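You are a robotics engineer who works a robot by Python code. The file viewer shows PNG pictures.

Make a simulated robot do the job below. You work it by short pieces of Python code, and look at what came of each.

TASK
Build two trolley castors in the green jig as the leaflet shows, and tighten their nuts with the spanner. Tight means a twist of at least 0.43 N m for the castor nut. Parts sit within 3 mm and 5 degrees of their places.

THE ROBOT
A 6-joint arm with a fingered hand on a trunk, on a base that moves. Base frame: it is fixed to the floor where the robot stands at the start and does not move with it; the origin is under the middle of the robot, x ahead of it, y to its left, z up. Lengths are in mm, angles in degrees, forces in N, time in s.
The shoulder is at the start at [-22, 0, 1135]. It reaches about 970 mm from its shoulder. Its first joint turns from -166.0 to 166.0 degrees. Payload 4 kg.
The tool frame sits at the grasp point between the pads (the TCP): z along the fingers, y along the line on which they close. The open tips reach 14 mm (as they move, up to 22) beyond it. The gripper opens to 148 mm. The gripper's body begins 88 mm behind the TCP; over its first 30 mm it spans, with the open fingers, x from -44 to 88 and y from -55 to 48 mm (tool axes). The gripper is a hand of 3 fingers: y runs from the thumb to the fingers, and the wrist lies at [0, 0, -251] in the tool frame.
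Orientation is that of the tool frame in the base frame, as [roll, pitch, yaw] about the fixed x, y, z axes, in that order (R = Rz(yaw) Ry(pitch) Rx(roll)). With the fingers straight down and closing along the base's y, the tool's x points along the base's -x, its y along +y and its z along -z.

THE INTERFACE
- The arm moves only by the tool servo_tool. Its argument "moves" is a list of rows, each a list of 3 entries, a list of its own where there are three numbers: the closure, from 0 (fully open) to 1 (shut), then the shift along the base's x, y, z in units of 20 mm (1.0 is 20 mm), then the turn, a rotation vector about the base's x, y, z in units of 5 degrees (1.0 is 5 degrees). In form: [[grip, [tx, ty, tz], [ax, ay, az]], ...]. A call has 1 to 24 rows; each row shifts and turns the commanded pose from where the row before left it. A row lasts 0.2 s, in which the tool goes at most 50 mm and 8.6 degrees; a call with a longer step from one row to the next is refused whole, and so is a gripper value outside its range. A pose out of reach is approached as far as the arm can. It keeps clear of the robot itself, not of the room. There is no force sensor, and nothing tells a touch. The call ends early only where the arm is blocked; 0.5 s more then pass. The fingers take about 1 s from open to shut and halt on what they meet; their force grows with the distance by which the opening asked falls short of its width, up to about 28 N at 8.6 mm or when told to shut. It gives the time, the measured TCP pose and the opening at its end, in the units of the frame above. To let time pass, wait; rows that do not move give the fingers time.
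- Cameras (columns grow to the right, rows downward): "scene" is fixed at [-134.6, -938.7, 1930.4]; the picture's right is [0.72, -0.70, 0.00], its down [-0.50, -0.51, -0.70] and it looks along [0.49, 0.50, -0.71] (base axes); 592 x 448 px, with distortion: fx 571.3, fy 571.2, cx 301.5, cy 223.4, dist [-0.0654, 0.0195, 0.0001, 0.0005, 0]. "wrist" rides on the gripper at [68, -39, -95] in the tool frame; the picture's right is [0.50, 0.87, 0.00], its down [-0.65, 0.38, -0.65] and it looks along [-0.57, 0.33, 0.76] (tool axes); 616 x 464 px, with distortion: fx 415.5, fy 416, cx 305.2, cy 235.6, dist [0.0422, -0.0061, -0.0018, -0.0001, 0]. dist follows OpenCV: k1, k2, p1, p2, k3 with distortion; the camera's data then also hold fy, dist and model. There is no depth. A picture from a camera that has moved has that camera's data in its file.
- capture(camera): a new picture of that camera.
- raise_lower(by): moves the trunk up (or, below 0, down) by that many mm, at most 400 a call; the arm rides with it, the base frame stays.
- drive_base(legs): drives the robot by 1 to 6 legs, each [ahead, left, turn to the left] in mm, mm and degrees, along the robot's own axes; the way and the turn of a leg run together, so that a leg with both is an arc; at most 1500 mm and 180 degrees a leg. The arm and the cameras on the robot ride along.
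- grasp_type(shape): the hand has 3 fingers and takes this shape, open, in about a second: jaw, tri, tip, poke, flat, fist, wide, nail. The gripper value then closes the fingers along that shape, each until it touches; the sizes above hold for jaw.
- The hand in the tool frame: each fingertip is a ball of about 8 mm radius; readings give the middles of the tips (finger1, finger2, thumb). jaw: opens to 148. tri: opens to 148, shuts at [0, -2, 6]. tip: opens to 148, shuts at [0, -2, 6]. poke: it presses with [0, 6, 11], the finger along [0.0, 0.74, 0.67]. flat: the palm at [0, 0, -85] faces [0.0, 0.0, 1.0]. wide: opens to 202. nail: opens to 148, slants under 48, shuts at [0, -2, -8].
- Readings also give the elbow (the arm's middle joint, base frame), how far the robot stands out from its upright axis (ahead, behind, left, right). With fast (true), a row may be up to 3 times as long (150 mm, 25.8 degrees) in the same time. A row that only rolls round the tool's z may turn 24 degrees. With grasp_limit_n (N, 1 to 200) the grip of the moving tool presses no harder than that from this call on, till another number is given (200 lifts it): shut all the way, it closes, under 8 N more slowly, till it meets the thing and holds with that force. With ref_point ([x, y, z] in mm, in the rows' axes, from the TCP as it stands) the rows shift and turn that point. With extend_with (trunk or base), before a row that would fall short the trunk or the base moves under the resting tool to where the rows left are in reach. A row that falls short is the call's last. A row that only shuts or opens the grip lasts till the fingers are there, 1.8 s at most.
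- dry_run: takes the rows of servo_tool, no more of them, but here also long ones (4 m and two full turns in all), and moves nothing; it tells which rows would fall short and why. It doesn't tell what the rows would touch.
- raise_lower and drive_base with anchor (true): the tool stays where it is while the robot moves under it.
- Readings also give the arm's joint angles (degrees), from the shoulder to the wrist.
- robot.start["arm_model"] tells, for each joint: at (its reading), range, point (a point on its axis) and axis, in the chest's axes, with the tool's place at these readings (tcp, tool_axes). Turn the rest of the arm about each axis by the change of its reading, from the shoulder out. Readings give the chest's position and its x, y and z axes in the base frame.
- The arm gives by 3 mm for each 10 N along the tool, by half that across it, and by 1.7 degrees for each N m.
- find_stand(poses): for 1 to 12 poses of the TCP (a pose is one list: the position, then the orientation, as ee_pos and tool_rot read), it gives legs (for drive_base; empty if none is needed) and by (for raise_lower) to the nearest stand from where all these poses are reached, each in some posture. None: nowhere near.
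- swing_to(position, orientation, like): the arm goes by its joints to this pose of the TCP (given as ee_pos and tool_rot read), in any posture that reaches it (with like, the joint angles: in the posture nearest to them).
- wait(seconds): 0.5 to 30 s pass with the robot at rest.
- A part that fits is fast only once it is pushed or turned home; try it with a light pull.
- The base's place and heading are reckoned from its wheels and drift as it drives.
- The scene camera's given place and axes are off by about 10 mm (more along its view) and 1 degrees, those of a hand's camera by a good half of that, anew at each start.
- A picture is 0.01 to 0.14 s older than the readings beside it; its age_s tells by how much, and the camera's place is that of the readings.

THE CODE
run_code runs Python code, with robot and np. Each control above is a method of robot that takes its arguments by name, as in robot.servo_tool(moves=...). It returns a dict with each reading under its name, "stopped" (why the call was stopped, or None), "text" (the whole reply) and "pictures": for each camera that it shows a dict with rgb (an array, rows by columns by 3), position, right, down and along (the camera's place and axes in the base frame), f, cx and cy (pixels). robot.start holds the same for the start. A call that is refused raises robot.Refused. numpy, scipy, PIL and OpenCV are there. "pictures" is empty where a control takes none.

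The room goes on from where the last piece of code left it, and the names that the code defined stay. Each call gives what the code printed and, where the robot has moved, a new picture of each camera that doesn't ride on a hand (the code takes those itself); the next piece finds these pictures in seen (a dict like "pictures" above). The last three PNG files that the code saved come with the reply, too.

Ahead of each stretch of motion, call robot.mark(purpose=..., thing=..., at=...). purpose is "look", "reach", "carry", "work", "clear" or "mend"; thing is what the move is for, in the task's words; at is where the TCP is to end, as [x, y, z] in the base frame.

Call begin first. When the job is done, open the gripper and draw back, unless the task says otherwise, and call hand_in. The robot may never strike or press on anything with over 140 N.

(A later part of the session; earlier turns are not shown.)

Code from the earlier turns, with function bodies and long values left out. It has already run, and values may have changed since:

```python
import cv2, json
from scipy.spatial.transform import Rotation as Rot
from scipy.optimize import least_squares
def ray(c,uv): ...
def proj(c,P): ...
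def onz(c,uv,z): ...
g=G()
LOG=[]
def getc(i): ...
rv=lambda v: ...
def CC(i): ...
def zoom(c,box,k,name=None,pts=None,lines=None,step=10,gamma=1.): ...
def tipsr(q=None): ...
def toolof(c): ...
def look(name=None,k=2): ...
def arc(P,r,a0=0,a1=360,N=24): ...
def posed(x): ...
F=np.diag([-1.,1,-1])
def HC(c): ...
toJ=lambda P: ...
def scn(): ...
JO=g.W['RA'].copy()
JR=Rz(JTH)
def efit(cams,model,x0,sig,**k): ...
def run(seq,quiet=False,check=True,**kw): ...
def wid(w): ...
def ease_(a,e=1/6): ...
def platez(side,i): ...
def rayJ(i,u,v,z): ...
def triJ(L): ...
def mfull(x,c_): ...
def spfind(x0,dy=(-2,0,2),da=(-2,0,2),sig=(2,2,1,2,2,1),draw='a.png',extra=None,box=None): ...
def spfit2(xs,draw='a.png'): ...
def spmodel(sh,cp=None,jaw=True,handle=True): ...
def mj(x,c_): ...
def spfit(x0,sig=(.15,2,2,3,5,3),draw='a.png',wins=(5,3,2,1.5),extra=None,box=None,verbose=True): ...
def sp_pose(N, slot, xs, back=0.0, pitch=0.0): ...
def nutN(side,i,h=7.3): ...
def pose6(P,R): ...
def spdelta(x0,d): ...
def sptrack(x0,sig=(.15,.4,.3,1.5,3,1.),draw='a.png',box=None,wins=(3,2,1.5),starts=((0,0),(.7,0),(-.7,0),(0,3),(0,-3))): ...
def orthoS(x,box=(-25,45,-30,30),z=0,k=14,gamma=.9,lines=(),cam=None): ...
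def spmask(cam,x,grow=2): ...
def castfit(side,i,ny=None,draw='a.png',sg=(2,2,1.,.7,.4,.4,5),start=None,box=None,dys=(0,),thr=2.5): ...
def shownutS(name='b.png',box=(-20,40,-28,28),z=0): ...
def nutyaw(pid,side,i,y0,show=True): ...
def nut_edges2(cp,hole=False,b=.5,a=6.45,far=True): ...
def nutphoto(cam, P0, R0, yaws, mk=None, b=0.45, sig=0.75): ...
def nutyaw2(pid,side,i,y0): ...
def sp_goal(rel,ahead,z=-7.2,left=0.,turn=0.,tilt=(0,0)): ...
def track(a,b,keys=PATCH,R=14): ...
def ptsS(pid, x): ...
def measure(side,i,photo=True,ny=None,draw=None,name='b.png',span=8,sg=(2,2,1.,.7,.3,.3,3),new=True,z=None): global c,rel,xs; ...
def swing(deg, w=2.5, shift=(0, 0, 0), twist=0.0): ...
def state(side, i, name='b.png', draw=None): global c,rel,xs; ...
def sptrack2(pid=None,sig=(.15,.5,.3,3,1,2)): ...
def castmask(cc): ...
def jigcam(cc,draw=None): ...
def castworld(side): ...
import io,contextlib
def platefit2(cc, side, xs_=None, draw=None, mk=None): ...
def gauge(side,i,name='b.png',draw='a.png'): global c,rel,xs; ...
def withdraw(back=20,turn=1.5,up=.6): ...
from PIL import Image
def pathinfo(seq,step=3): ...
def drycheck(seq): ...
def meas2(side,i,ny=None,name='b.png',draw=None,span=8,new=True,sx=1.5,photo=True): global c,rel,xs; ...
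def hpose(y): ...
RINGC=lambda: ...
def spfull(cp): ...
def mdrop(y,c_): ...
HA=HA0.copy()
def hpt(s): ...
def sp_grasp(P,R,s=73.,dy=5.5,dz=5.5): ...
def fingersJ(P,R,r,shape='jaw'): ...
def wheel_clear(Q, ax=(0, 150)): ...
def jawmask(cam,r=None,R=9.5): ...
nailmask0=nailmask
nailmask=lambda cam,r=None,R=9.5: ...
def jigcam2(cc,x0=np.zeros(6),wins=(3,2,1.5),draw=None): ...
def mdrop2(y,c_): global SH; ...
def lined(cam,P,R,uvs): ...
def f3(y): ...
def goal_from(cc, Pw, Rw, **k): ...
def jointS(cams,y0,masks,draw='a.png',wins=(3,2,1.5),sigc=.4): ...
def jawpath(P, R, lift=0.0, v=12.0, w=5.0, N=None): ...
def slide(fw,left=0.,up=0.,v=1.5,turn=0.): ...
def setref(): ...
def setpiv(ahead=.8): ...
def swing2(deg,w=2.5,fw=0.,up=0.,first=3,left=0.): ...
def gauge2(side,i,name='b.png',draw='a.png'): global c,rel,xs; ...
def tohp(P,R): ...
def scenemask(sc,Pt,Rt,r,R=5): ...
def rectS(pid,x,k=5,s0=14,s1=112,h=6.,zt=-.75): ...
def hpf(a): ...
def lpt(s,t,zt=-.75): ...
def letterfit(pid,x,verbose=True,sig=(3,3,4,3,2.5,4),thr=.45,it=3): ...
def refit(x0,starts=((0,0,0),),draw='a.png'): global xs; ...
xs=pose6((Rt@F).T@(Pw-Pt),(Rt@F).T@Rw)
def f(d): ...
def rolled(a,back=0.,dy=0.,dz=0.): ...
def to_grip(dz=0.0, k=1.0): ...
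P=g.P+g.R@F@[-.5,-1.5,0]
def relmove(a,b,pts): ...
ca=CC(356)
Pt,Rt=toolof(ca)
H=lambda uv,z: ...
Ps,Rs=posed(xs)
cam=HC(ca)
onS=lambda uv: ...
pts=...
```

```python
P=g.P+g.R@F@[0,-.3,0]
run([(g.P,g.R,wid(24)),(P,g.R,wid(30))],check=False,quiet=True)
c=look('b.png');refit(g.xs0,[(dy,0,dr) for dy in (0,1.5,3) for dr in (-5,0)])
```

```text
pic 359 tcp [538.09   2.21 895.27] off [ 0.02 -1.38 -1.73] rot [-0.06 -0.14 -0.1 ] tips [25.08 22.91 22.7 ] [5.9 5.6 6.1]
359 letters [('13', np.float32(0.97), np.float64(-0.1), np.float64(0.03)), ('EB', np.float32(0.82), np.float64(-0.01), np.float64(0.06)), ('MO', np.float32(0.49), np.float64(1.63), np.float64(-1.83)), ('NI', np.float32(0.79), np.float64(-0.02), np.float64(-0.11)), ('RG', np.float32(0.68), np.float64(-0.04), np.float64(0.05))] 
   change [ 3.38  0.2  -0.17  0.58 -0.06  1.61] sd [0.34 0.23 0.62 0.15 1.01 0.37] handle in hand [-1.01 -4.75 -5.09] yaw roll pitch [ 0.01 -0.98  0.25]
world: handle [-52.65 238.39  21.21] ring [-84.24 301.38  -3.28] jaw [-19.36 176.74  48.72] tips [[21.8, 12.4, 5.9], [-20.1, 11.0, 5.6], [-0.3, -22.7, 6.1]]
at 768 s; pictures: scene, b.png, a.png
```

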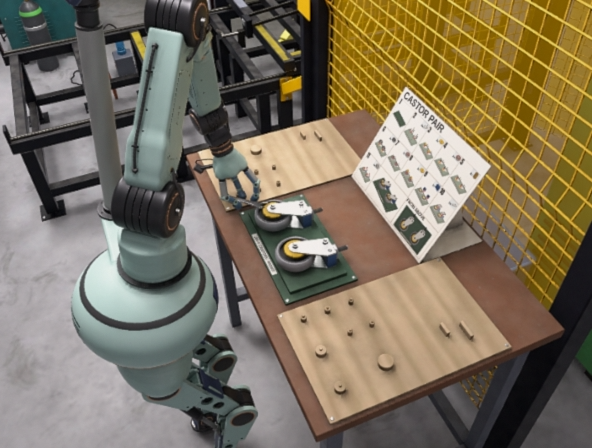

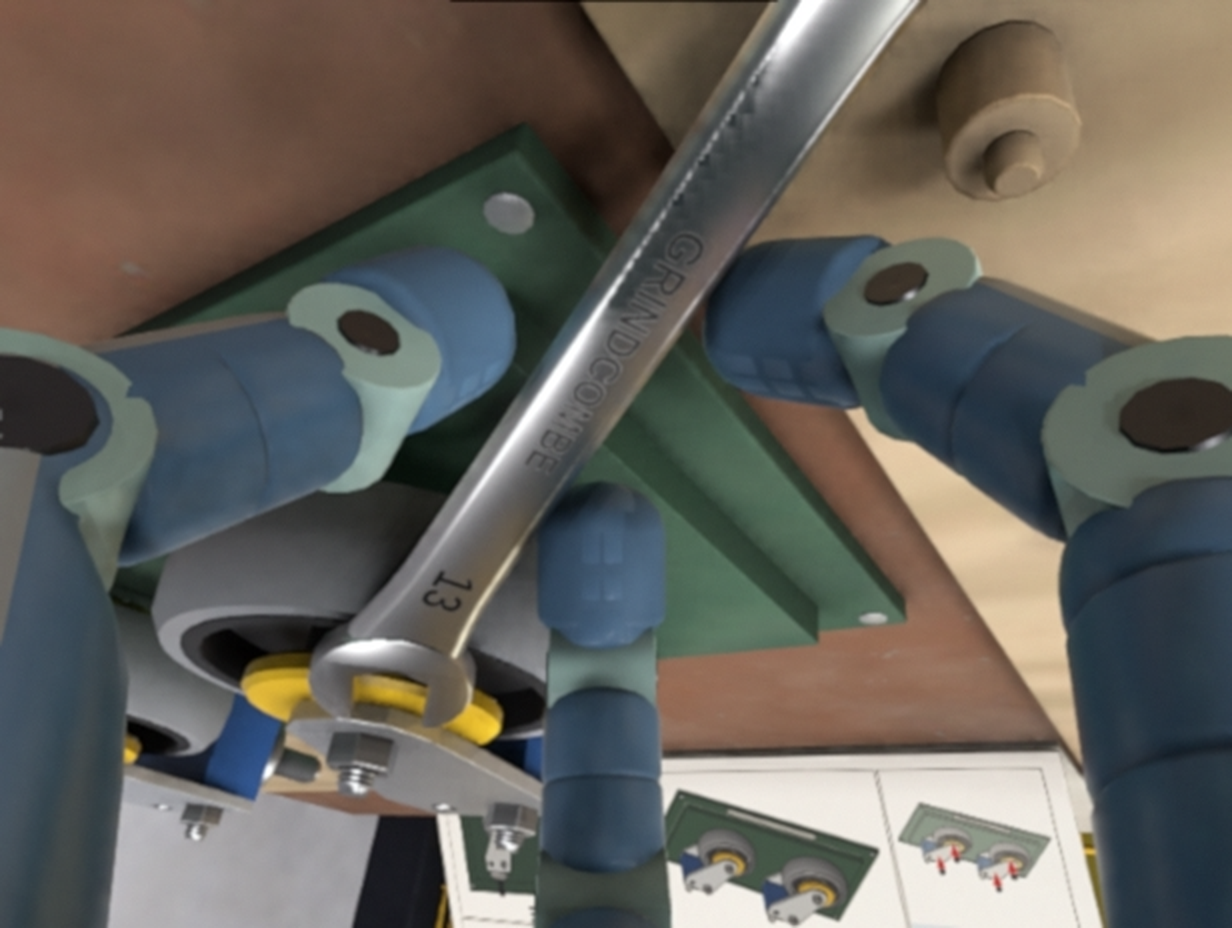

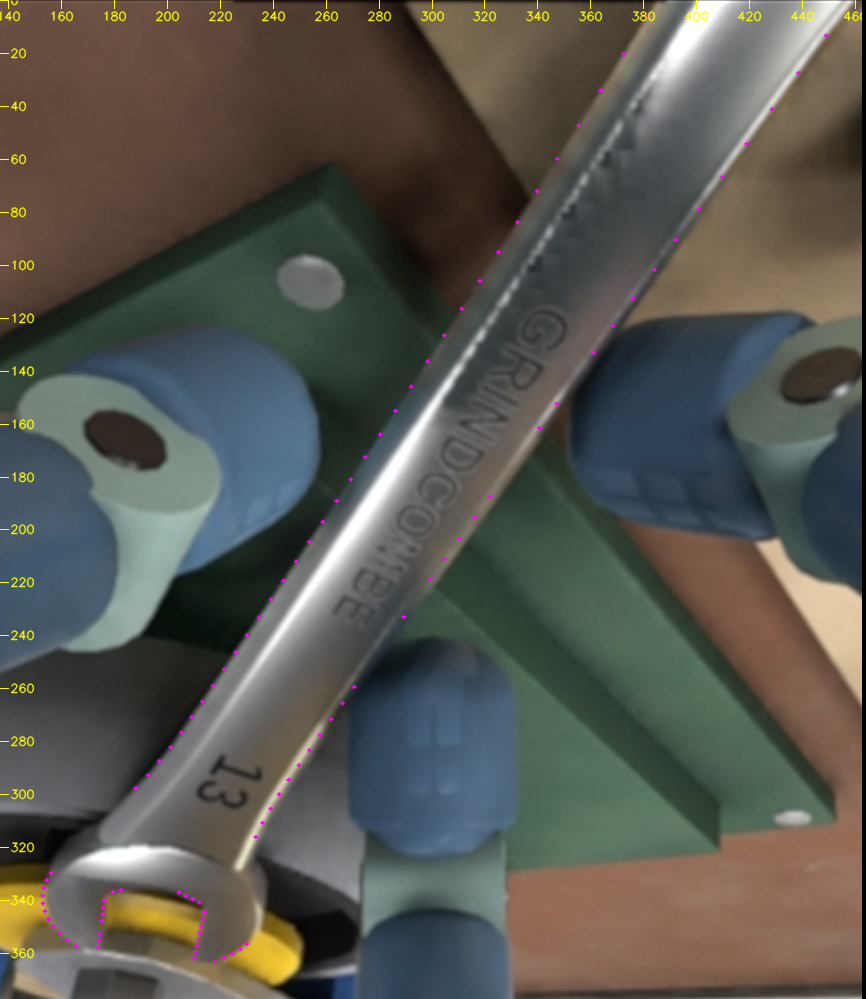

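```python
g.xs0=xs.copy()
def gripstate(draw='a.png',name='b.png',starts=((0,0,0),(0,1,6),(0,0,-6))):
    global c,xs
    c=look(name);best=None;x0=xs.copy()
    for dy,dz,dr in starts:
        with contextlib.redirect_stdout(io.StringIO()): x=sptrack(pose6(*spdelta(x0,[0,dy,dz,0,dr,0])),sig=(.5,1.5,1.,2,4,1.5),wins=(5,3,2,1.5),starts=((0,0),),draw=None)
        if best is None or g.score>best[0]: best=(g.score,x)
    with contextlib.redirect_stdout(io.StringIO()): x=sptrack(best[1],sig=(.5,1,1,2,3,1.5),wins=(2,1.5),starts=((0,0),),draw=draw)
    P,R=posed(x);print('edges: handle',P+R@hpt(74),'yaw roll pitch',np.degrees(Rot.from_matrix(R@HA).as_rotvec())[[2,0,1]])
    x=pose6(*spdelta(x,[3.,.2,0,.5,0,1.5]));xs=letterfit(c['id'],x,thr=.6,sig=(2,2,2,2,2.5,2));print('tips',g.last['fingertips'],'w',g.last['width'])
q=run([(g.P,g.R,wid(12))]*2,check=False,grasp_limit_n=4)
gripstate()
```

```text
t 768.9 pos [537.1, 2.8, 895.7] psi -84.3 err [-0.97 -0.79 -1.29] [-0.15 -0.21 -0.18] w 14.0 stop None q [-52.3, 22.3, 0.0, 137.1, -50.4, 32.5, 72.2]
pic 360 tcp [538.08   2.21 895.06] off [ 0.01 -1.38 -1.93] rot [-0.06 -0.14 -0.11] tips [ 8.71 10.3  13.2 ] [4.5 2.8 4.9]
edges: handle [-1.17 -5.44 -5.8 ] yaw roll pitch [-0.46 -8.01 -0.77]
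360 letters [] 
   change [0. 0. 0. 0. 0. 0.] sd [1.16 1.15 1.34 0.87 0.91 0.91] handle in hand [ 1.83 -5.27 -5.75] yaw roll pitch [-0.07 -8.    0.77]
tips [[7.4, 4.6, 4.5], [-9.0, 5.0, 2.8], [-0.3, -13.2, 4.9]] w 14.0
at 769 s; pictures: scene, b.png, a.png
```

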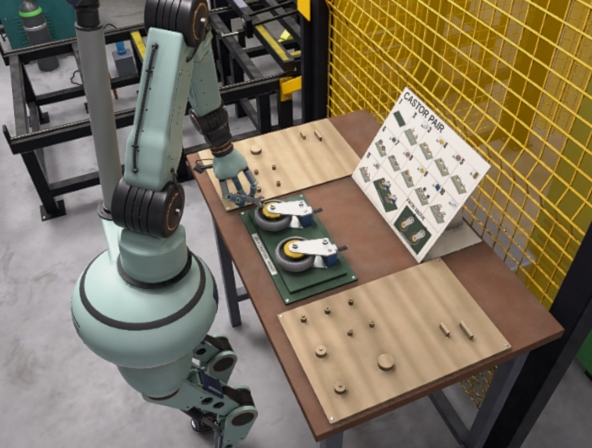

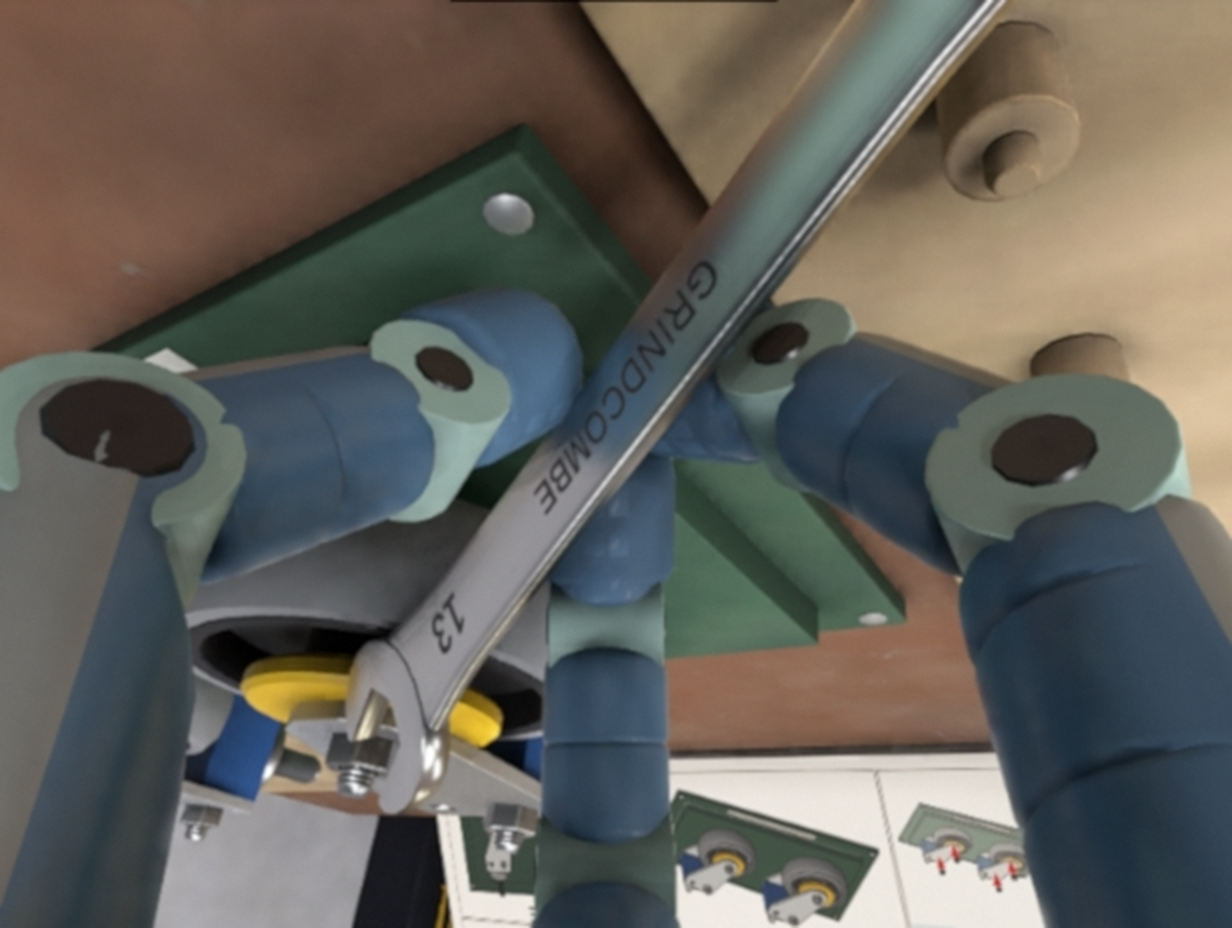

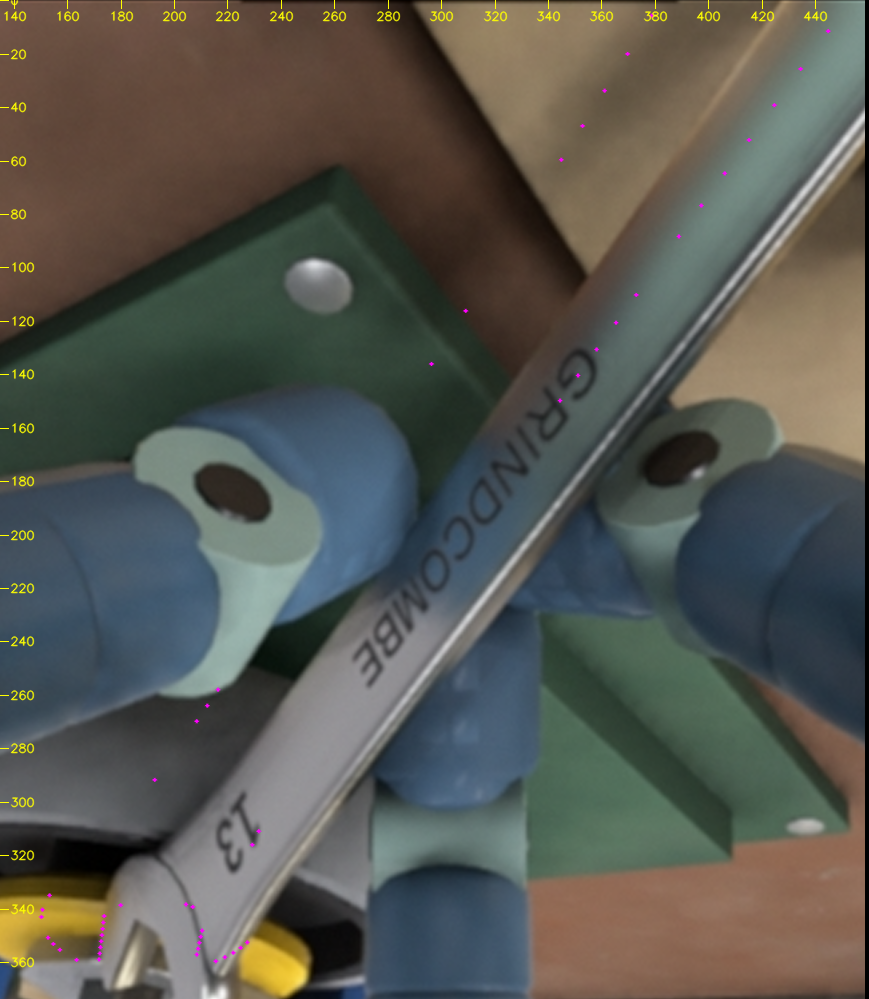

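```python
last=None
for P_,R_,q in LOG:
    if 560<q['time']<712 and q.get('shape')=='nail':
        r,z=tipsr(q);key=tuple(np.r_[r,z].round(0))
        if key!=last and (q['time']>640 or r.max()>17): print('%6.1f'%q['time'],'w %.1f'%q['width'],'r',r.round(1),'z',z.round(1),'tcp z %.1f'%q['ee_pos'][2],np.array(q['fingertips'])[:2,:2].ravel())
        last=key
for x in (np.array([83.71,-1.21,-0.59,19.39,34.27,5.23]),np.array([83.73,-0.73,-2.68,20.1,36.39,7.29])):
    P,R=posed(x);print([ (P+R@hpt(s)).round(1) for s in (75,83,91)],np.degrees(Rot.from_matrix(R@HA).as_rotvec()))
for i in range(285,304):
    k=getc(i);print(i,toJ(np.array(k['P'])).round(1),np.hypot(*np.array(k['tips'])[:,:2].T).round(1),np.array(k['tips'])[:,2])
```

```text
565.5 w 21.5 r [17.8 16.9 18.1] z [ -9.  -10.1  -9.4] tcp z 920.4 [ 15.9   7.9 -15.1   7.7]
 568.9 w 21.2 r [18.2 18.1 19.1] z [-8.7 -7.4 -8.6] tcp z 921.5 [ 15.8   9.  -15.7   9. ]
 574.6 w 20.6 r [18.6 18.6 18.8] z [-8.1 -8.2 -7.1] tcp z 922.4 [ 15.9   9.7 -16.6   8.5]
 577.9 w 21.2 r [18.4 18.6 18.8] z [-8.  -8.2 -7.1] tcp z 922.4 [ 15.5  10.  -16.6   8.5]
 587.0 w 21.8 r [18.4 20.3 18.5] z [-8.5 -8.2 -8.3] tcp z 923.0 [ 15.8   9.5 -17.9   9.6]
 592.3 w 25.3 r [20.7 20.4 20.9] z [-7.6 -8.1 -8.2] tcp z 953.6 [ 18.1  10.  -17.3  10.9]
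 614.3 w 20.9 r [18.4 17.9 18.8] z [-8.9 -7.8 -8.1] tcp z 927.2 [ 16.2   8.8 -15.7   8.6]
 622.8 w 21.2 r [17.6 19.4 18.6] z [-8.4 -7.5 -8.2] tcp z 923.7 [ 15.1   9.  -16.7   9.9]
 626.0 w 21.4 r [18.6 19.4 18.6] z [-7.9 -7.5 -8.2] tcp z 925.5 [ 16.4   8.8 -16.7   9.9]
 631.7 w 22.3 r [18.6 18.1 17.5] z [-8.9 -8.2 -8.4] tcp z 926.0 [ 15.9   9.7 -15.5   9.4]
 640.6 w 20.4 r [18.4 18.2 18.9] z [-9.1 -9.3 -8.2] tcp z 924.0 [ 15.9   9.3 -15.8   9. ]
 643.9 w 21.2 r [17.9 19.  18.9] z [-8.8 -7.7 -8.2] tcp z 924.1 [ 15.8   8.5 -16.7   9.1]
 645.0 w 10.0 r [11.7 12.2 12. ] z [-8.3 -8.8 -9.1] tcp z 924.5 [ 10.1   6.  -10.4   6.4]
 648.2 w 8.9 r [11.7 12.2 11.1] z [-8.3 -8.8 -9.2] tcp z 924.0 [ 10.1   6.  -10.4   6.4]
 649.3 w 21.1 r [19.2 19.5 19.3] z [-7.6 -7.5 -7.6] tcp z 924.0 [ 16.2  10.3 -16.7  10.1]
 652.6 w 10.3 r [12.2 11.6 12.1] z [-8.3 -9.1 -9.6] tcp z 923.9 [ 10.7   5.9 -10.2   5.6]
 654.1 w 10.2 r [11.1 11.6 12. ] z [-8.7 -9.1 -9.2] tcp z 922.3 [  9.1   6.3 -10.2   5.6]
 655.1 w 11.0 r [13.1 12.9 12.6] z [-8.7 -9.2 -9.3] tcp z 922.6 [12.2  4.8 -9.8  8.4]
 656.3 w 25.0 r [20.7 20.5 21.2] z [-8.7 -8.3 -8.1] tcp z 922.5 [ 17.7  10.7 -17.7  10.4]
 661.6 w 40.5 r [29.4 29.3 28.2] z [-7.8 -7.4 -8.2] tcp z 916.2 [ 25.7  14.2 -25.4  14.7]
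 667.2 w 10.9 r [ 7.9  8.6 19. ] z [-8.1 -7.1 -7.4] tcp z 851.3 [ 6.4  4.7 -6.8  5.3]
 668.5 w 7.8 r [ 6.4  7.5 19.1] z [-9.  -9.  -7.6] tcp z 860.9 [ 5.9  2.6 -6.2  4.2]
 669.6 w 7.3 r [ 6.4  5.9 19.1] z [-9.  -8.8 -7.6] tcp z 872.1 [ 5.9  2.6 -5.1  3. ]
 670.4 w 6.1 r [ 6.8  6.2 19.4] z [-9.8 -9.5 -6. ] tcp z 872.1 [ 6.4  2.2 -5.2  3.4]
 678.9 w 6.1 r [ 6.8  6.  19.4] z [-9.8 -9.2 -6. ] tcp z 926.7 [ 6.4  2.2 -5.4  2.7]
 688.1 w 6.1 r [ 6.8  6.6 19.4] z [-9.8 -9.3 -6. ] tcp z 917.1 [ 6.4  2.2 -5.5  3.6]
 689.3 w 6.0 r [ 6.8  6.3 19.4] z [ -9.8 -10.   -6. ] tcp z 916.4 [ 6.4  2.2 -5.4  3.2]
 690.4 w 6.0 r [ 6.8  6.2 19.4] z [-9.8 -8.6 -6. ] tcp z 917.4 [ 6.4  2.2 -5.1  3.6]
 693.9 w 6.0 r [ 6.1  5.3 19.4] z [-8.9 -9.8 -6. ] tcp z 916.3 [ 5.8  2.  -5.   1.9]
 694.9 w 6.0 r [ 6.1  5.3 19.9] z [-8.9 -9.8 -6.6] tcp z 916.8 [ 5.8  2.  -5.   1.9]
 695.9 w 5.9 r [ 5.8  5.3 20. ] z [-9.1 -9.8 -5.1] tcp z 916.4 [ 5.8  0.6 -5.   1.9]
 697.4 w 5.7 r [ 5.4  5.3 19.6] z [-8.9 -9.8 -6. ] tcp z 918.3 [ 5.1  1.9 -5.   1.9]
 698.9 w 5.7 r [ 6.6  5.3 20.1] z [-8.9 -9.8 -4.8] tcp z 918.9 [ 6.6  0.8 -5.   1.9]
 700.5 w 6.5 r [ 6.6  6.3 20.4] z [-8.9 -8.8 -4.7] tcp z 917.0 [ 6.6  0.8 -6.   2. ]
 701.4 w 6.4 r [ 6.8  7.  19.5] z [-10.   -9.2  -6. ] tcp z 919.2 [ 6.4  2.3 -6.6  2.4]
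 703.4 w 6.6 r [ 6.8  7.  19.4] z [-10.   -9.2  -4.9] tcp z 918.8 [ 6.4  2.3 -6.6  2.4]
 705.0 w 5.3 r [ 5.7  5.9 19.4] z [-9.1 -8.9 -4.9] tcp z 918.8 [ 5.7  0.3 -5.8  1.1]
 706.3 w 5.5 r [ 5.7  4.9 20.7] z [-9.1 -9.2 -4.7] tcp z 918.7 [ 5.7  0.3 -4.6  1.8]
 707.2 w 5.6 r [ 5.7  6.9 18.7] z [-9.7 -8.9 -6.1] tcp z 918.9 [ 5.4  1.8 -6.3  2.7]
[array([ 7.7, -7.3, -0.4]), array([-0.3, -7.9,  0.1]), array([-8.2, -8.5,  0.5])] [34.42  4.18  3.38]
[array([ 7.9, -8.3, -0.7]), array([-0.1, -9. , -0.1]), array([-8. , -9.8,  0.5])] [36.64  5.95  4.05]
285 [-2.9  1.2 69.2] [13.9 11.5 11. ] [-7.6 -8.7 -8.6]
286 [-2.4  0.1 60.3] [11.3 11.5 11. ] [-9.7 -8.7 -8.6]
287 [-3.5  0.9 58.5] [18.4 17.9 18.8] [-8.9 -7.8 -8.1]
288 [-2.3  0.9 55. ] [17.6 19.4 18.6] [-8.4 -7.5 -8.2]
289 [-2.3  0.8 57.3] [18.6 18.1 17.5] [-8.9 -8.2 -8.4]
290 [-1.9  0.6 55.3] [18.4 18.2 18.9] [-9.1 -9.3 -8.2]
291 [-1.3  0.5 55.3] [19.2 19.5 19.3] [-7.6 -7.5 -7.6]
292 [-1.8  0.  53.6] [11.1 11.6 12. ] [-8.7 -9.1 -9.2]
293 [-2.   0.3 53.9] [13.1 12.9 12.6] [-8.7 -9.2 -9.3]
294 [-2.   0.3 53.8] [20.7 20.5 21.2] [-8.7 -8.3 -8.1]
295 [215.7 128.2   7.9] [29.4 29.3 28.2] [-7.8 -7.4 -8.2]
296 [217.6 128.5 -15.9] [29.4 29.3 28.2] [-7.8 -7.4 -8.2]
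297 [218.1 128.9 -17.4] [ 7.9  8.6 19. ] [-8.1 -7.1 -7.4]
298 [218.4 131.4  -7.8] [ 6.4  7.5 19.1] [-9.  -9.  -7.6]
299 [217.4 129.9   3.4] [ 6.4  5.9 19.1] [-9.  -8.8 -7.6]
300 [217.4 130.    3.4] [ 6.8  6.2 19.4] [-9.8 -9.5 -6. ]
301 [217.4 130.    3.4] [ 6.8  6.2 19.4] [-9.8 -9.5 -6. ]
302 [217.4 130.    3.4] [ 6.8  6.2 19.4] [-9.8 -9.5 -6. ]
303 [ 50.2 237.5  58. ] [ 6.8  6.  19.4] [-9.8 -9.2 -6. ]
at 769 s; pictures: none, as the robot has not moved
```

```python
c=jigcam2(CC(360),wins=(5,3,2,1.5));cam=HC(c)
pp={'tipR':((9.3,-6.65,0),(177,369)),'tipL':((9.3,6.65,0),(193,405)),'cR':((-3.6,-6.65,0),(187,345)),'13':(lpt(29.5,.3),(224,311)),'E':(lpt(61.3,.6),(271,251)),'G':(lpt(99.7,.3),(352,138))}
o=least_squares(f,[0,3,10,0,50,0]);print(o.x,o.fun.round(1));x=pose6(*spdelta(g.xs0,o.x))
Pt,Rt=toolof(c);P,R=posed(x);Pw,Rw=Pt+Rt@F@P,Rt@F@R;print('in hand',P+R@hpt(74),'world',tohp(Pw,Rw),'handle',toJ(Pw+Rw@hpt(74)),'ring',toJ(Pw+Rw@RINGC()))
sc3=scn();p,T=spfull(Rw.T@(c['position']-Pw));zoom(c,(150,0,540,464),2,'a.png',pts=proj(c,Pw+p@Rw.T),step=40);zoom(sc3,(205,165,300,225),14,'b.png',pts=proj(sc3,Pw+np.vstack([p[::4],arc(RINGC(),10.3,N=12)[0]])@Rw.T));
```

```text
efit n 55 med 0.20 in 0.78 x [ 0.29  1.    0.04  0.04  0.06 -0.08] sd [0.31 0.44 0.48 0.14 0.15 0.07]
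[-2.3   2.27 10.47  0.34 61.3   1.28] [ 0.8  2.1 -1.6 -4.8 -0.6  0.7  1.1  3.3  0.5 -0.1 -0.3 -0.9]
in hand [-3.27 -2.33  5.36] world [-22.67 182.09  56.89 -62.46 -18.27  63.19] handle [-53.79 245.2   30.17] ring [-86.55 308.01   6.79]
at 769 s; pictures: a.png, b.png
```

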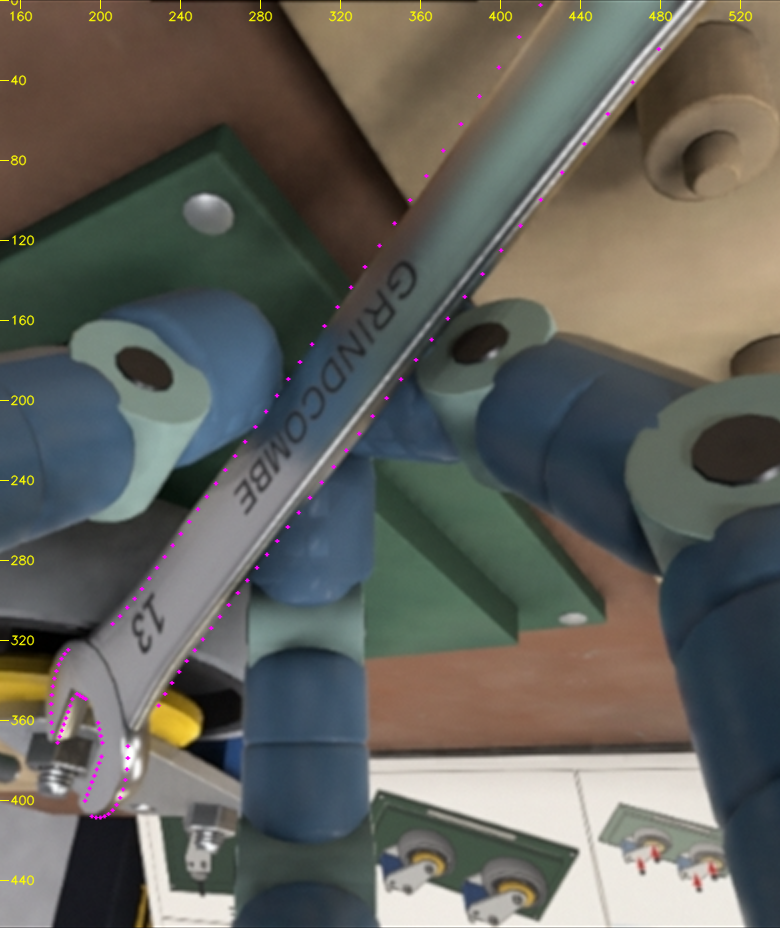

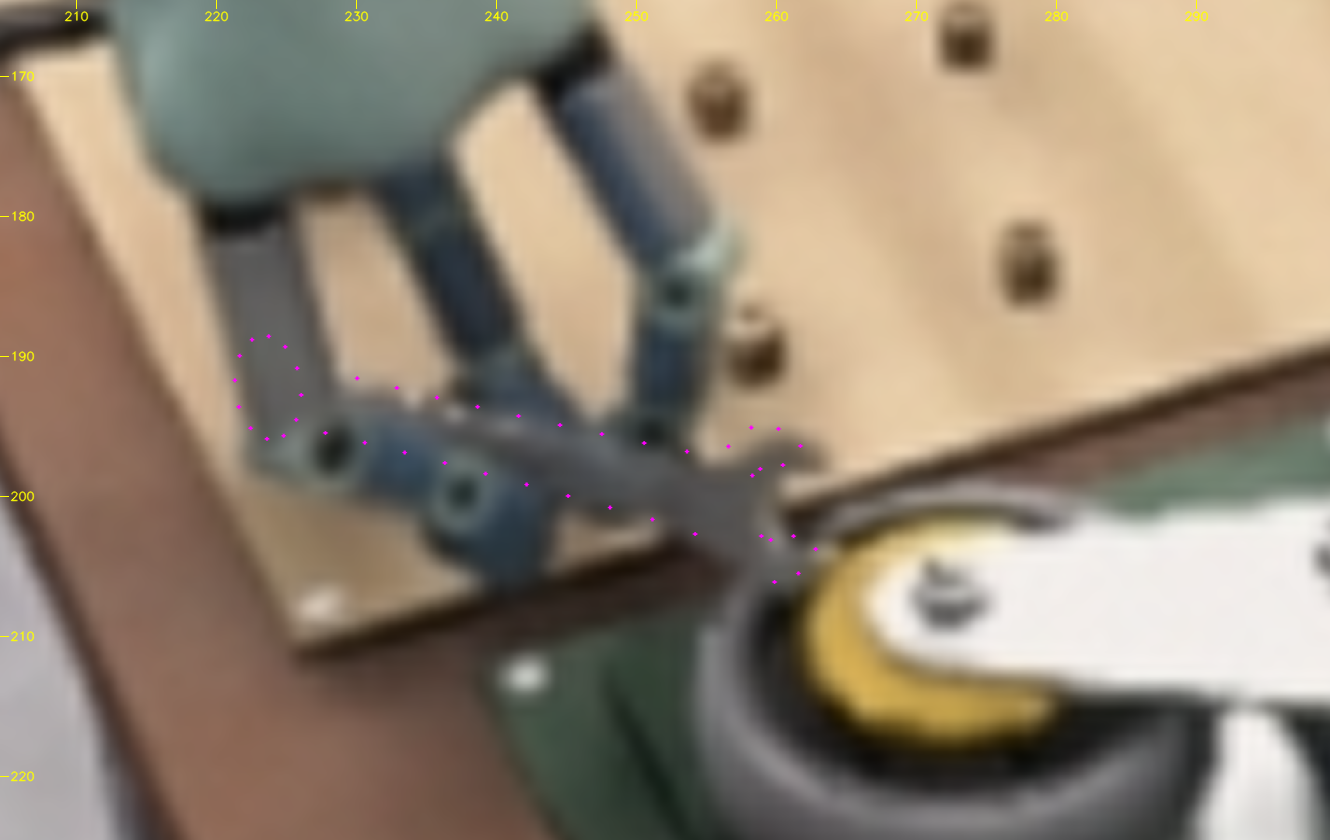

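```python
Rhc=g.R@F;hx=Rhc[:,0];C0=g.P+Rhc@[0,-2,-2];P0,R0_=g.P.copy(),g.R.copy();gr=g.grip
seq=[(*rolled(-4),gr),(*rolled(-11),gr),(*rolled(-19),gr),(*rolled(-24),gr),(*rolled(-24,0,1),wid(27)),(*rolled(-23,0,2),wid(42)),(*rolled(-18,0,3,2),wid(48)),(*rolled(-11,0,3,6),wid(50)),(*rolled(-5,0,2,14),wid(50)),(*rolled(0,0,1,26),wid(50)),(*rolled(0,0,0,42),wid(50)),(*rolled(0,0,0,55),wid(50)),(*rolled(0,0,0,60),wid(50))]
for P,R,w in seq[3:]: print([(round(wheel_clear(Q).min()-8,1),round(Q[:,2].min()-8)) for Q in fingersJ(P+Pt-g.P,R,8 if w==gr else (148*(1-w)+16)/2)])
print('open',[(Q[0].round(),round(wheel_clear(Q).min()-8,1),round(Q[:,2].min()-8)) for Q in fingersJ(seq[-1][0]+Pt-g.P,seq[-1][1],82)])
robot.mark(purpose='mend',thing='let the spanner down and take the nail shape',at=[float(v) for v in seq[-1][0]])
run(seq)
c=look('a.png');sc2=scn();sc2['id']='S_drop';zoom(sc2,(205,165,300,225),14,'b.png');
```

```text
[(np.float64(50.3), 9), (np.float64(30.9), 13), (np.float64(45.8), 15)]
[(np.float64(60.8), 2), (np.float64(21.3), 15), (np.float64(49.3), 19)]
[(np.float64(66.9), -1), (np.float64(16.8), 16), (np.float64(51.5), 22)]
[(np.float64(70.6), 1), (np.float64(17.2), 20), (np.float64(52.3), 22)]
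[(np.float64(73.5), 7), (np.float64(19.9), 25), (np.float64(52.9), 22)]
[(np.float64(76.7), 16), (np.float64(24.9), 35), (np.float64(54.8), 27)]
[(np.float64(81.1), 29), (np.float64(33.7), 48), (np.float64(59.1), 36)]
[(np.float64(88.1), 44), (np.float64(46.1), 63), (np.float64(68.2), 51)]
[(np.float64(95.2), 56), (np.float64(57.3), 75), (np.float64(76.7), 63)]
[(np.float64(98.2), 61), (np.float64(61.7), 80), (np.float64(80.3), 68)]
open [(array([-54., 336.,  56.]), np.float64(137.3), 48), (array([  6., 216., 103.]), np.float64(58.5), 95), (array([-132.,  219.,   73.]), np.float64(98.9), 65)]
t 772.2 pos [533.3, 22.7, 954.3] psi -84.4 err [ 0.31 -0.33  0.77] [ 0.04 -0.1  -0.22] w 48.3 stop None q [-56.2, 13.9, 0.0, 135.1, -38.5, 41.0, 61.9]
pic 361 tcp [535.1   21.52 952.07] off [ 2.11 -1.51 -1.45] rot [ 0.16 -0.09 -0.25] tips [34.3  33.26 33.21] [6.3 6.7 6.2]
at 772 s; pictures: scene, a.png, b.png
```

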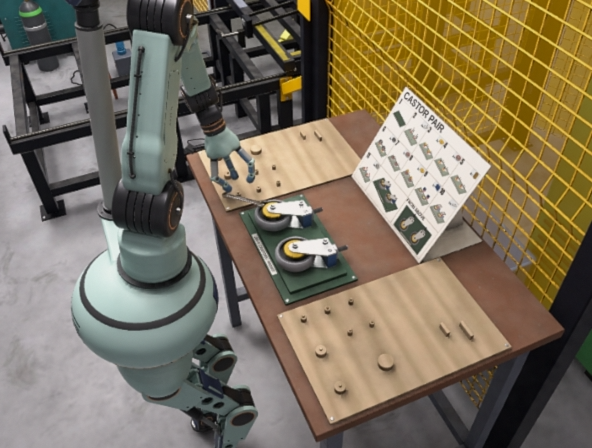

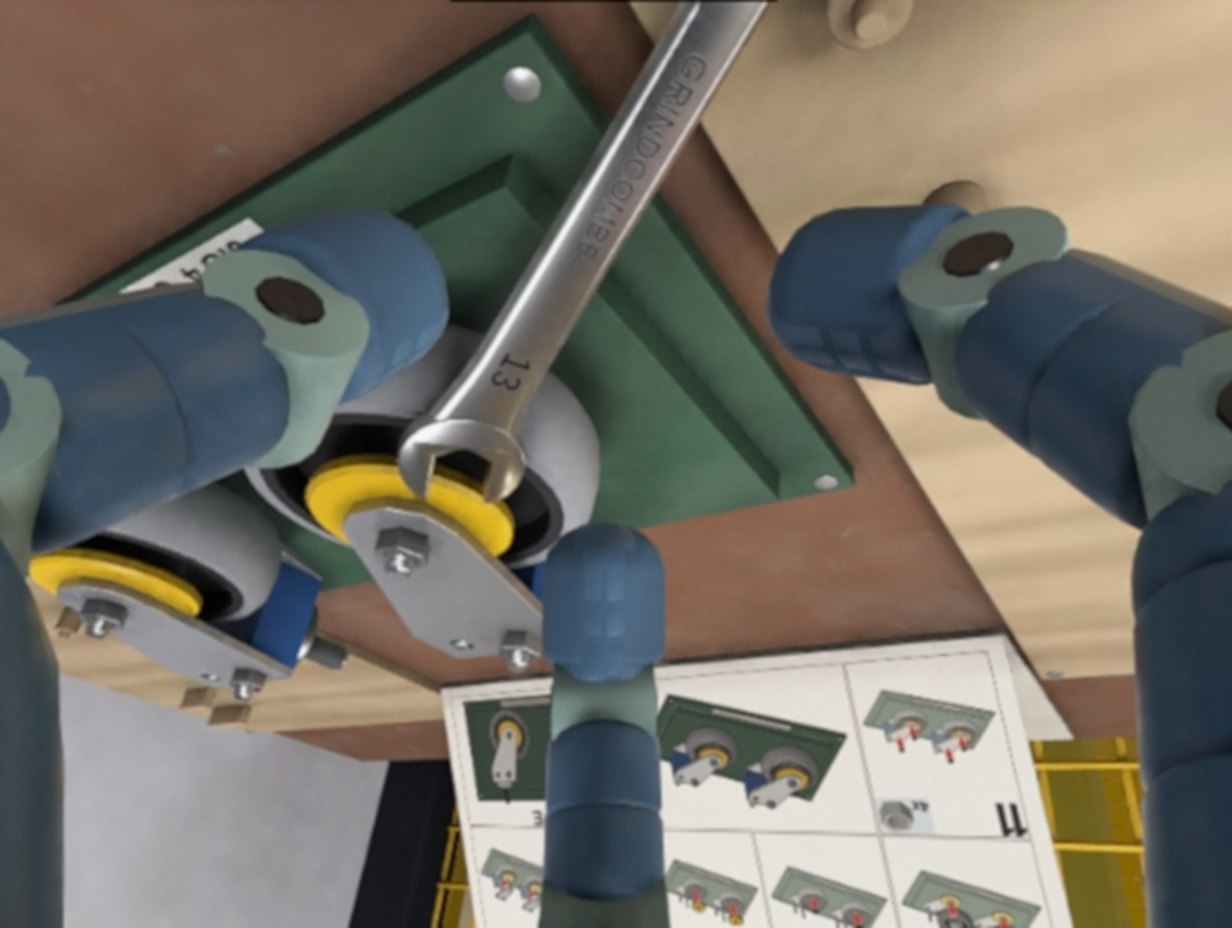

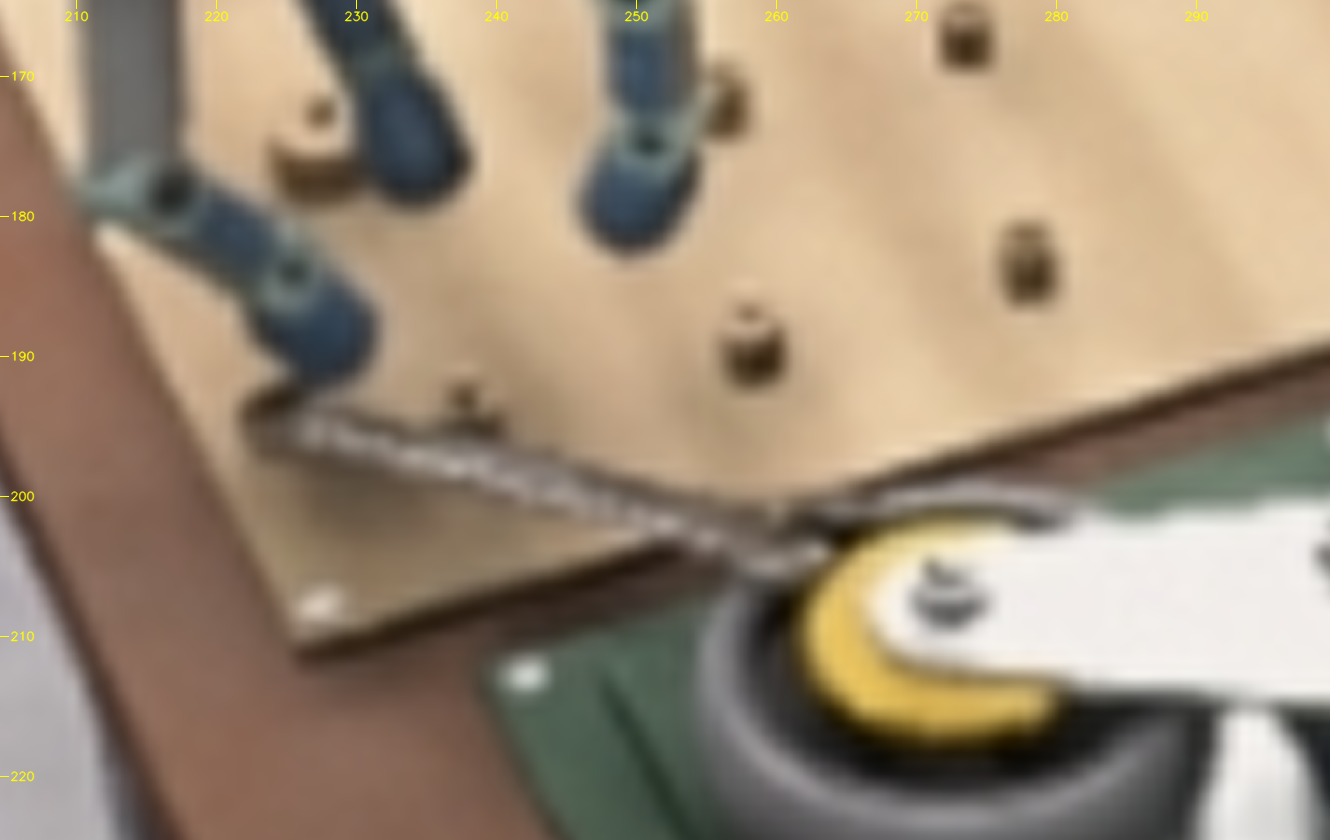

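```python
Pt,Rt=toolof(c);Pw,Rw=hpose([-20,179,48,-63.5,-19.3,3]);xs=pose6((Rt@F).T@(Pw-Pt),(Rt@F).T@Rw)
c=jigcam2(c,wins=(5,3,2,1.5),draw='c.png');cam=HC(c);Pt,Rt=toolof(c);g.xs0=xs.copy()
pp={'tipR':((9.3,-6.65,0),(212,249)),'tipL':((9.3,6.65,0),(243,251)),'cR':((-3.6,-6.65,0),(216,228)),'cL':((-3.6,6.65,0),(247,231)),'13':(lpt(29.5,.3),(255,186)),'E':(lpt(61.3,.6),(293,128)),'G':(lpt(99.7,.3),(347,33))}
o=least_squares(f,np.zeros(6));x=pose6(*spdelta(g.xs0,o.x));P,R=posed(x)
y=efit([c,sc2],mdrop,tohp(Pt+Rt@F@P,Rt@F@R),[2,2,2,2,2,4],wins=(3,2,1.5),masks=[nailmask(cam,None,10),scenemask(sc2,Pt,Rt,(33,33,33),4)],draw='a.png');Pw,Rw=hpose(y);print('edges+scene',toJ(Pw+Rw@hpt(74)),toJ(Pw+Rw@RINGC()))
xs=letterfit(361,pose6((Rt@F).T@(Pw-Pt),(Rt@F).T@Rw),thr=.6);P,R=posed(xs);Pl,Rl=Pt+Rt@F@P,Rt@F@R;print('letters',tohp(Pl,Rl),toJ(Pl+Rl@hpt(74)),toJ(Pl+Rl@RINGC()))
R_=lambda i,uv:(toJ(CC(i)['position']),JR.T@ray(CC(i),uv)[0])
peg,er=triJ([R_(356,(506,79)),R_(361,(435,11)),R_(355,(596,93)),(toJ(sc2['position']),JR.T@ray(sc2,(237.8,191.5))[0])]);print('peg top',peg,er)
for s in (70,74,78):
    Pg,Rg=sp_grasp(Pw,Rw,s=s,dy=4.5,dz=-1.5)
    for r in (19,24): print(s,r,[(round(wheel_clear(Q).min()-9,1),round(np.hypot(np.maximum(np.hypot(*(Q[:,:2]-peg[:2]).T)-4,0),np.maximum(Q[:,2]-peg[2],0)).min()-9,1),round(Q[:,2].min()-9)) for Q in fingersJ(Pg,Rg,r,'nail')])
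```

```text
efit n 96 med 0.16 in 0.90 x [ 0.35  0.86 -0.26 -0.05  0.05  0.03] sd [0.31 0.31 0.37 0.08 0.09 0.05]
efit n 195 med 0.23 in 0.78 x [-17.46 185.76  47.93 -62.95 -18.79  -3.58] sd [0.25 0.3  0.21 0.08 0.22 0.43]
edges+scene [-51.58 247.25  21.1 ] [-83.69 310.16  -2.93]
361 letters [('13', np.float32(0.93), np.float64(0.04), np.float64(0.08)), ('NI', np.float32(0.67), np.float64(-0.0), np.float64(-0.11))] 
   change [ 0.82  0.31 -1.57  0.07  0.2  -0.52] sd [0.49 0.5  1.42 0.28 1.18 0.79] handle in hand [ -6.74  -2.02 -64.71] yaw roll pitch [ 0.6  -6.35 -0.07]
letters [-16.69 184.99  47.32 -62.84 -19.3   -3.41] [-50.81 246.2   19.85] [-82.94 308.85  -4.81]
peg top [-49.58 294.96   6.1 ] [0.59, 0.46, 0.75, 0.27]
70 19 [(np.float64(65.3), np.float64(9.8), 13), (np.float64(25.4), np.float64(53.0), 24), (np.float64(50.8), np.float64(49.0), 20)]
70 24 [(np.float64(69.6), np.float64(7.8), 12), (np.float64(22.9), np.float64(56.9), 25), (np.float64(51.7), np.float64(52.1), 21)]
74 19 [(np.float64(69.1), np.float64(8.0), 12), (np.float64(28.4), np.float64(49.0), 23), (np.float64(54.6), np.float64(45.9), 19)]
74 24 [(np.float64(73.4), np.float64(6.1), 11), (np.float64(25.8), np.float64(53.0), 24), (np.float64(55.5), np.float64(49.2), 19)]
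78 19 [(np.float64(72.9), np.float64(6.3), 11), (np.float64(31.5), np.float64(45.1), 21), (np.float64(58.3), np.float64(42.9), 18)]
78 24 [(np.float64(77.1), np.float64(4.4), 9), (np.float64(28.7), np.float64(49.0), 23), (np.float64(59.2), np.float64(46.4), 18)]
at 772 s; pictures: c.png, a.png
```

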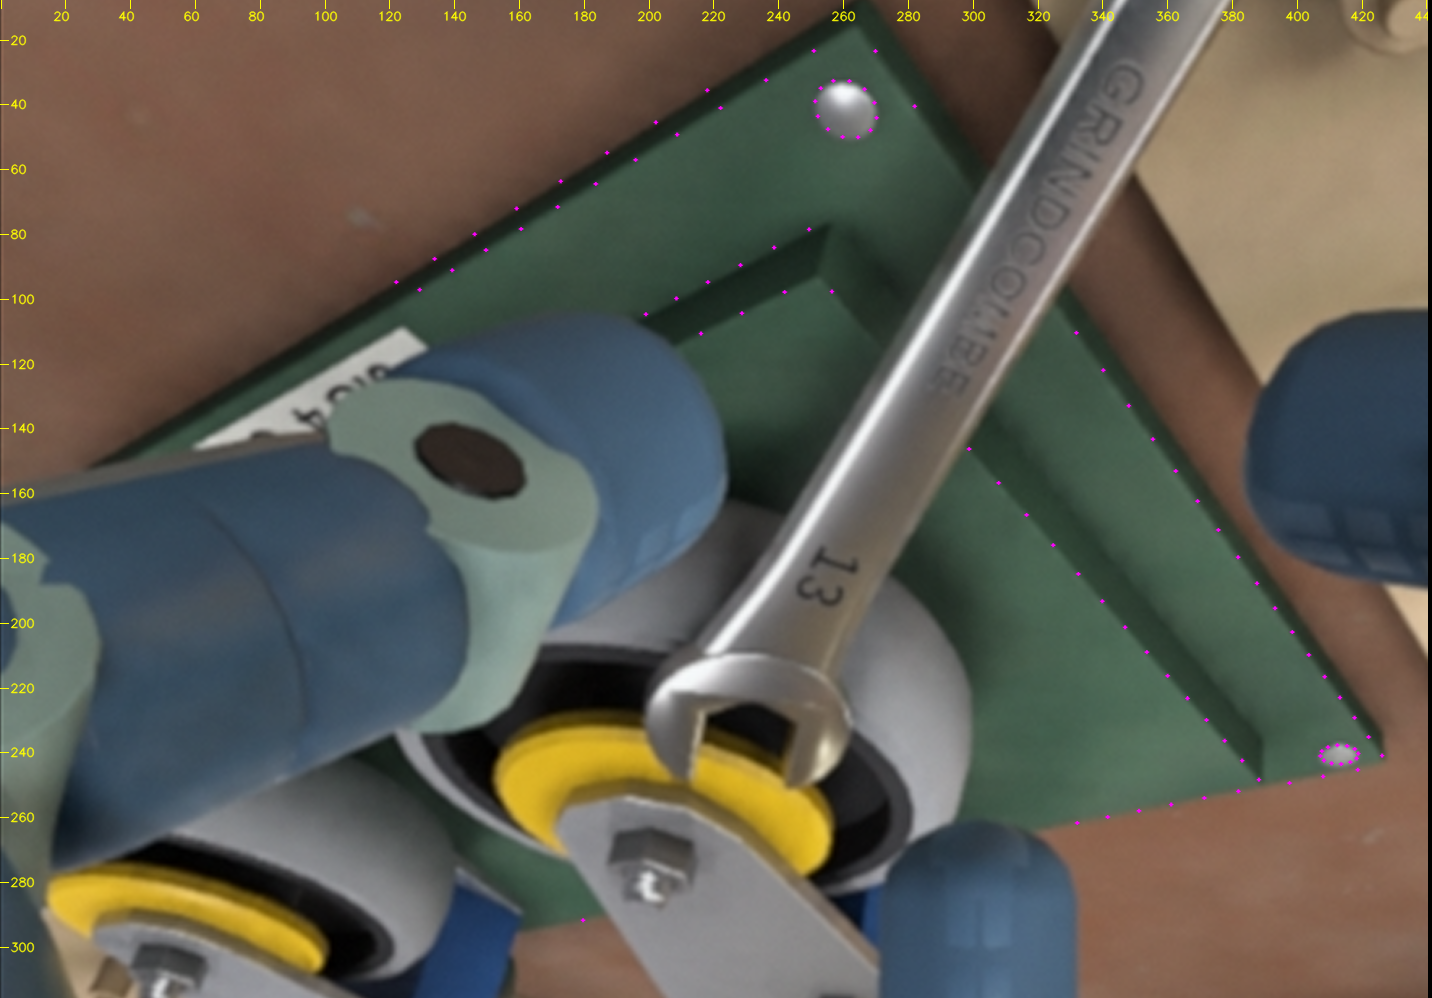

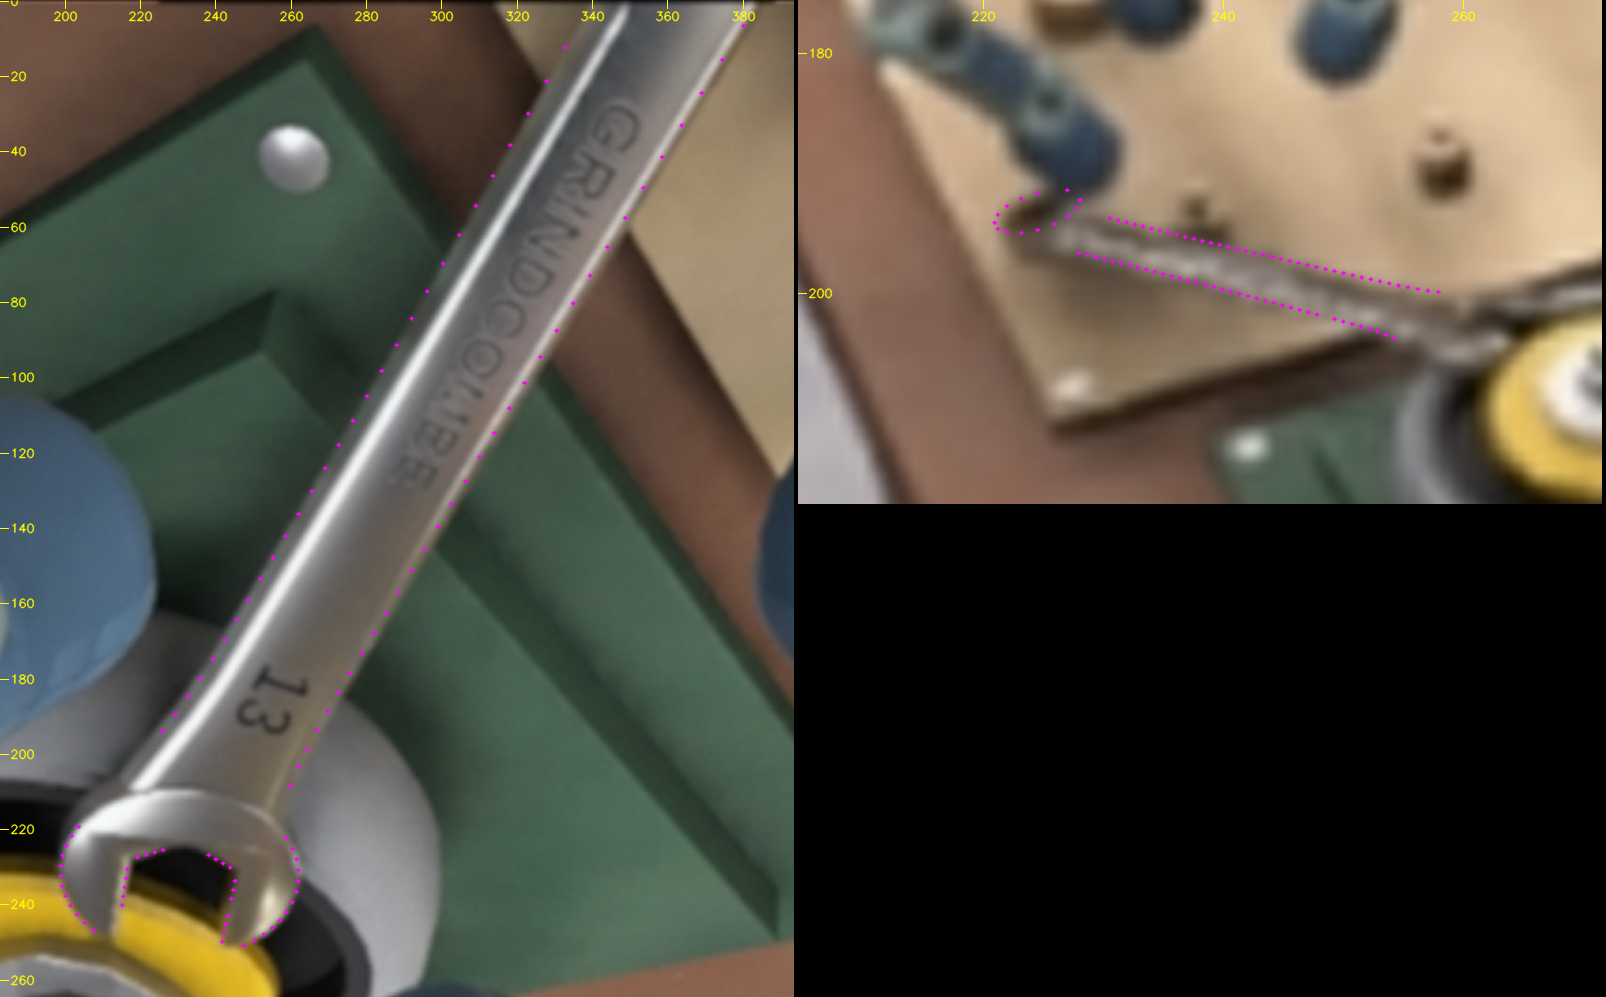

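```python
ckeep=c;c=CC(296);nailmask=lambda cam,r=None,R=9.5:nailmask0(cam,np.hypot(*np.array(CC(cam['id'])['tips'])[:,:2].T),R)
Pt6,Rt6=toolof(c);P6,R6=posed(g.spanner0);x=pose6((Rt6@F).T@(P6-Pt6),(Rt6@F).T@R6);print('by world',posed(x)[0]+posed(x)[1]@hpt(83))
with contextlib.redirect_stdout(io.StringIO()): x=sptrack(x,sig=(1.,1.5,1.2,2,3,2),wins=(5,3,2,1.5),starts=((0,0),),draw='a.png')
P,R=posed(x);print('edges',P+R@hpt(83),np.degrees(Rot.from_matrix(R@HA).as_rotvec()));x=letterfit(296,pose6(*spdelta(x,[3.,.2,0,.5,0,1.5])),thr=.6);P,R=posed(x);print('letters',P+R@hpt(83));c=ckeep
for p in (297,298,299,300):
    Image.fromarray(CC(p)['rgb'][100:400,130:430]).resize((600,600),Image.BICUBIC).save('t%d.jpg'%p)
Image.fromarray(np.hstack([np.array(Image.open('t%d.jpg'%p)) for p in (297,299,300)])).save('b.png')
```

```text
by world [ 0.33 -3.59  0.51]
edges [-0.69 -3.12  1.44] [ 3.67 -0.06  0.19]
296 letters [('13', np.float32(0.93), np.float64(0.16), np.float64(-0.25)), ('EB', np.float32(0.89), np.float64(0.01), np.float64(-0.08)), ('MO', np.float32(0.72), np.float64(-0.01), np.float64(0.01)), ('NI', np.float32(0.62), np.float64(0.02), np.float64(0.14))] 
   change [-1.08 -0.08 -1.01 -0.22  0.23 -1.17] sd [0.83 0.29 0.97 0.15 0.9  0.44] handle in hand [10.2  -2.91  0.49] yaw roll pitch [0.48 3.9  0.26]
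letters [ 1.2  -2.99  0.52]
at 772 s; pictures: a.png, b.png
```

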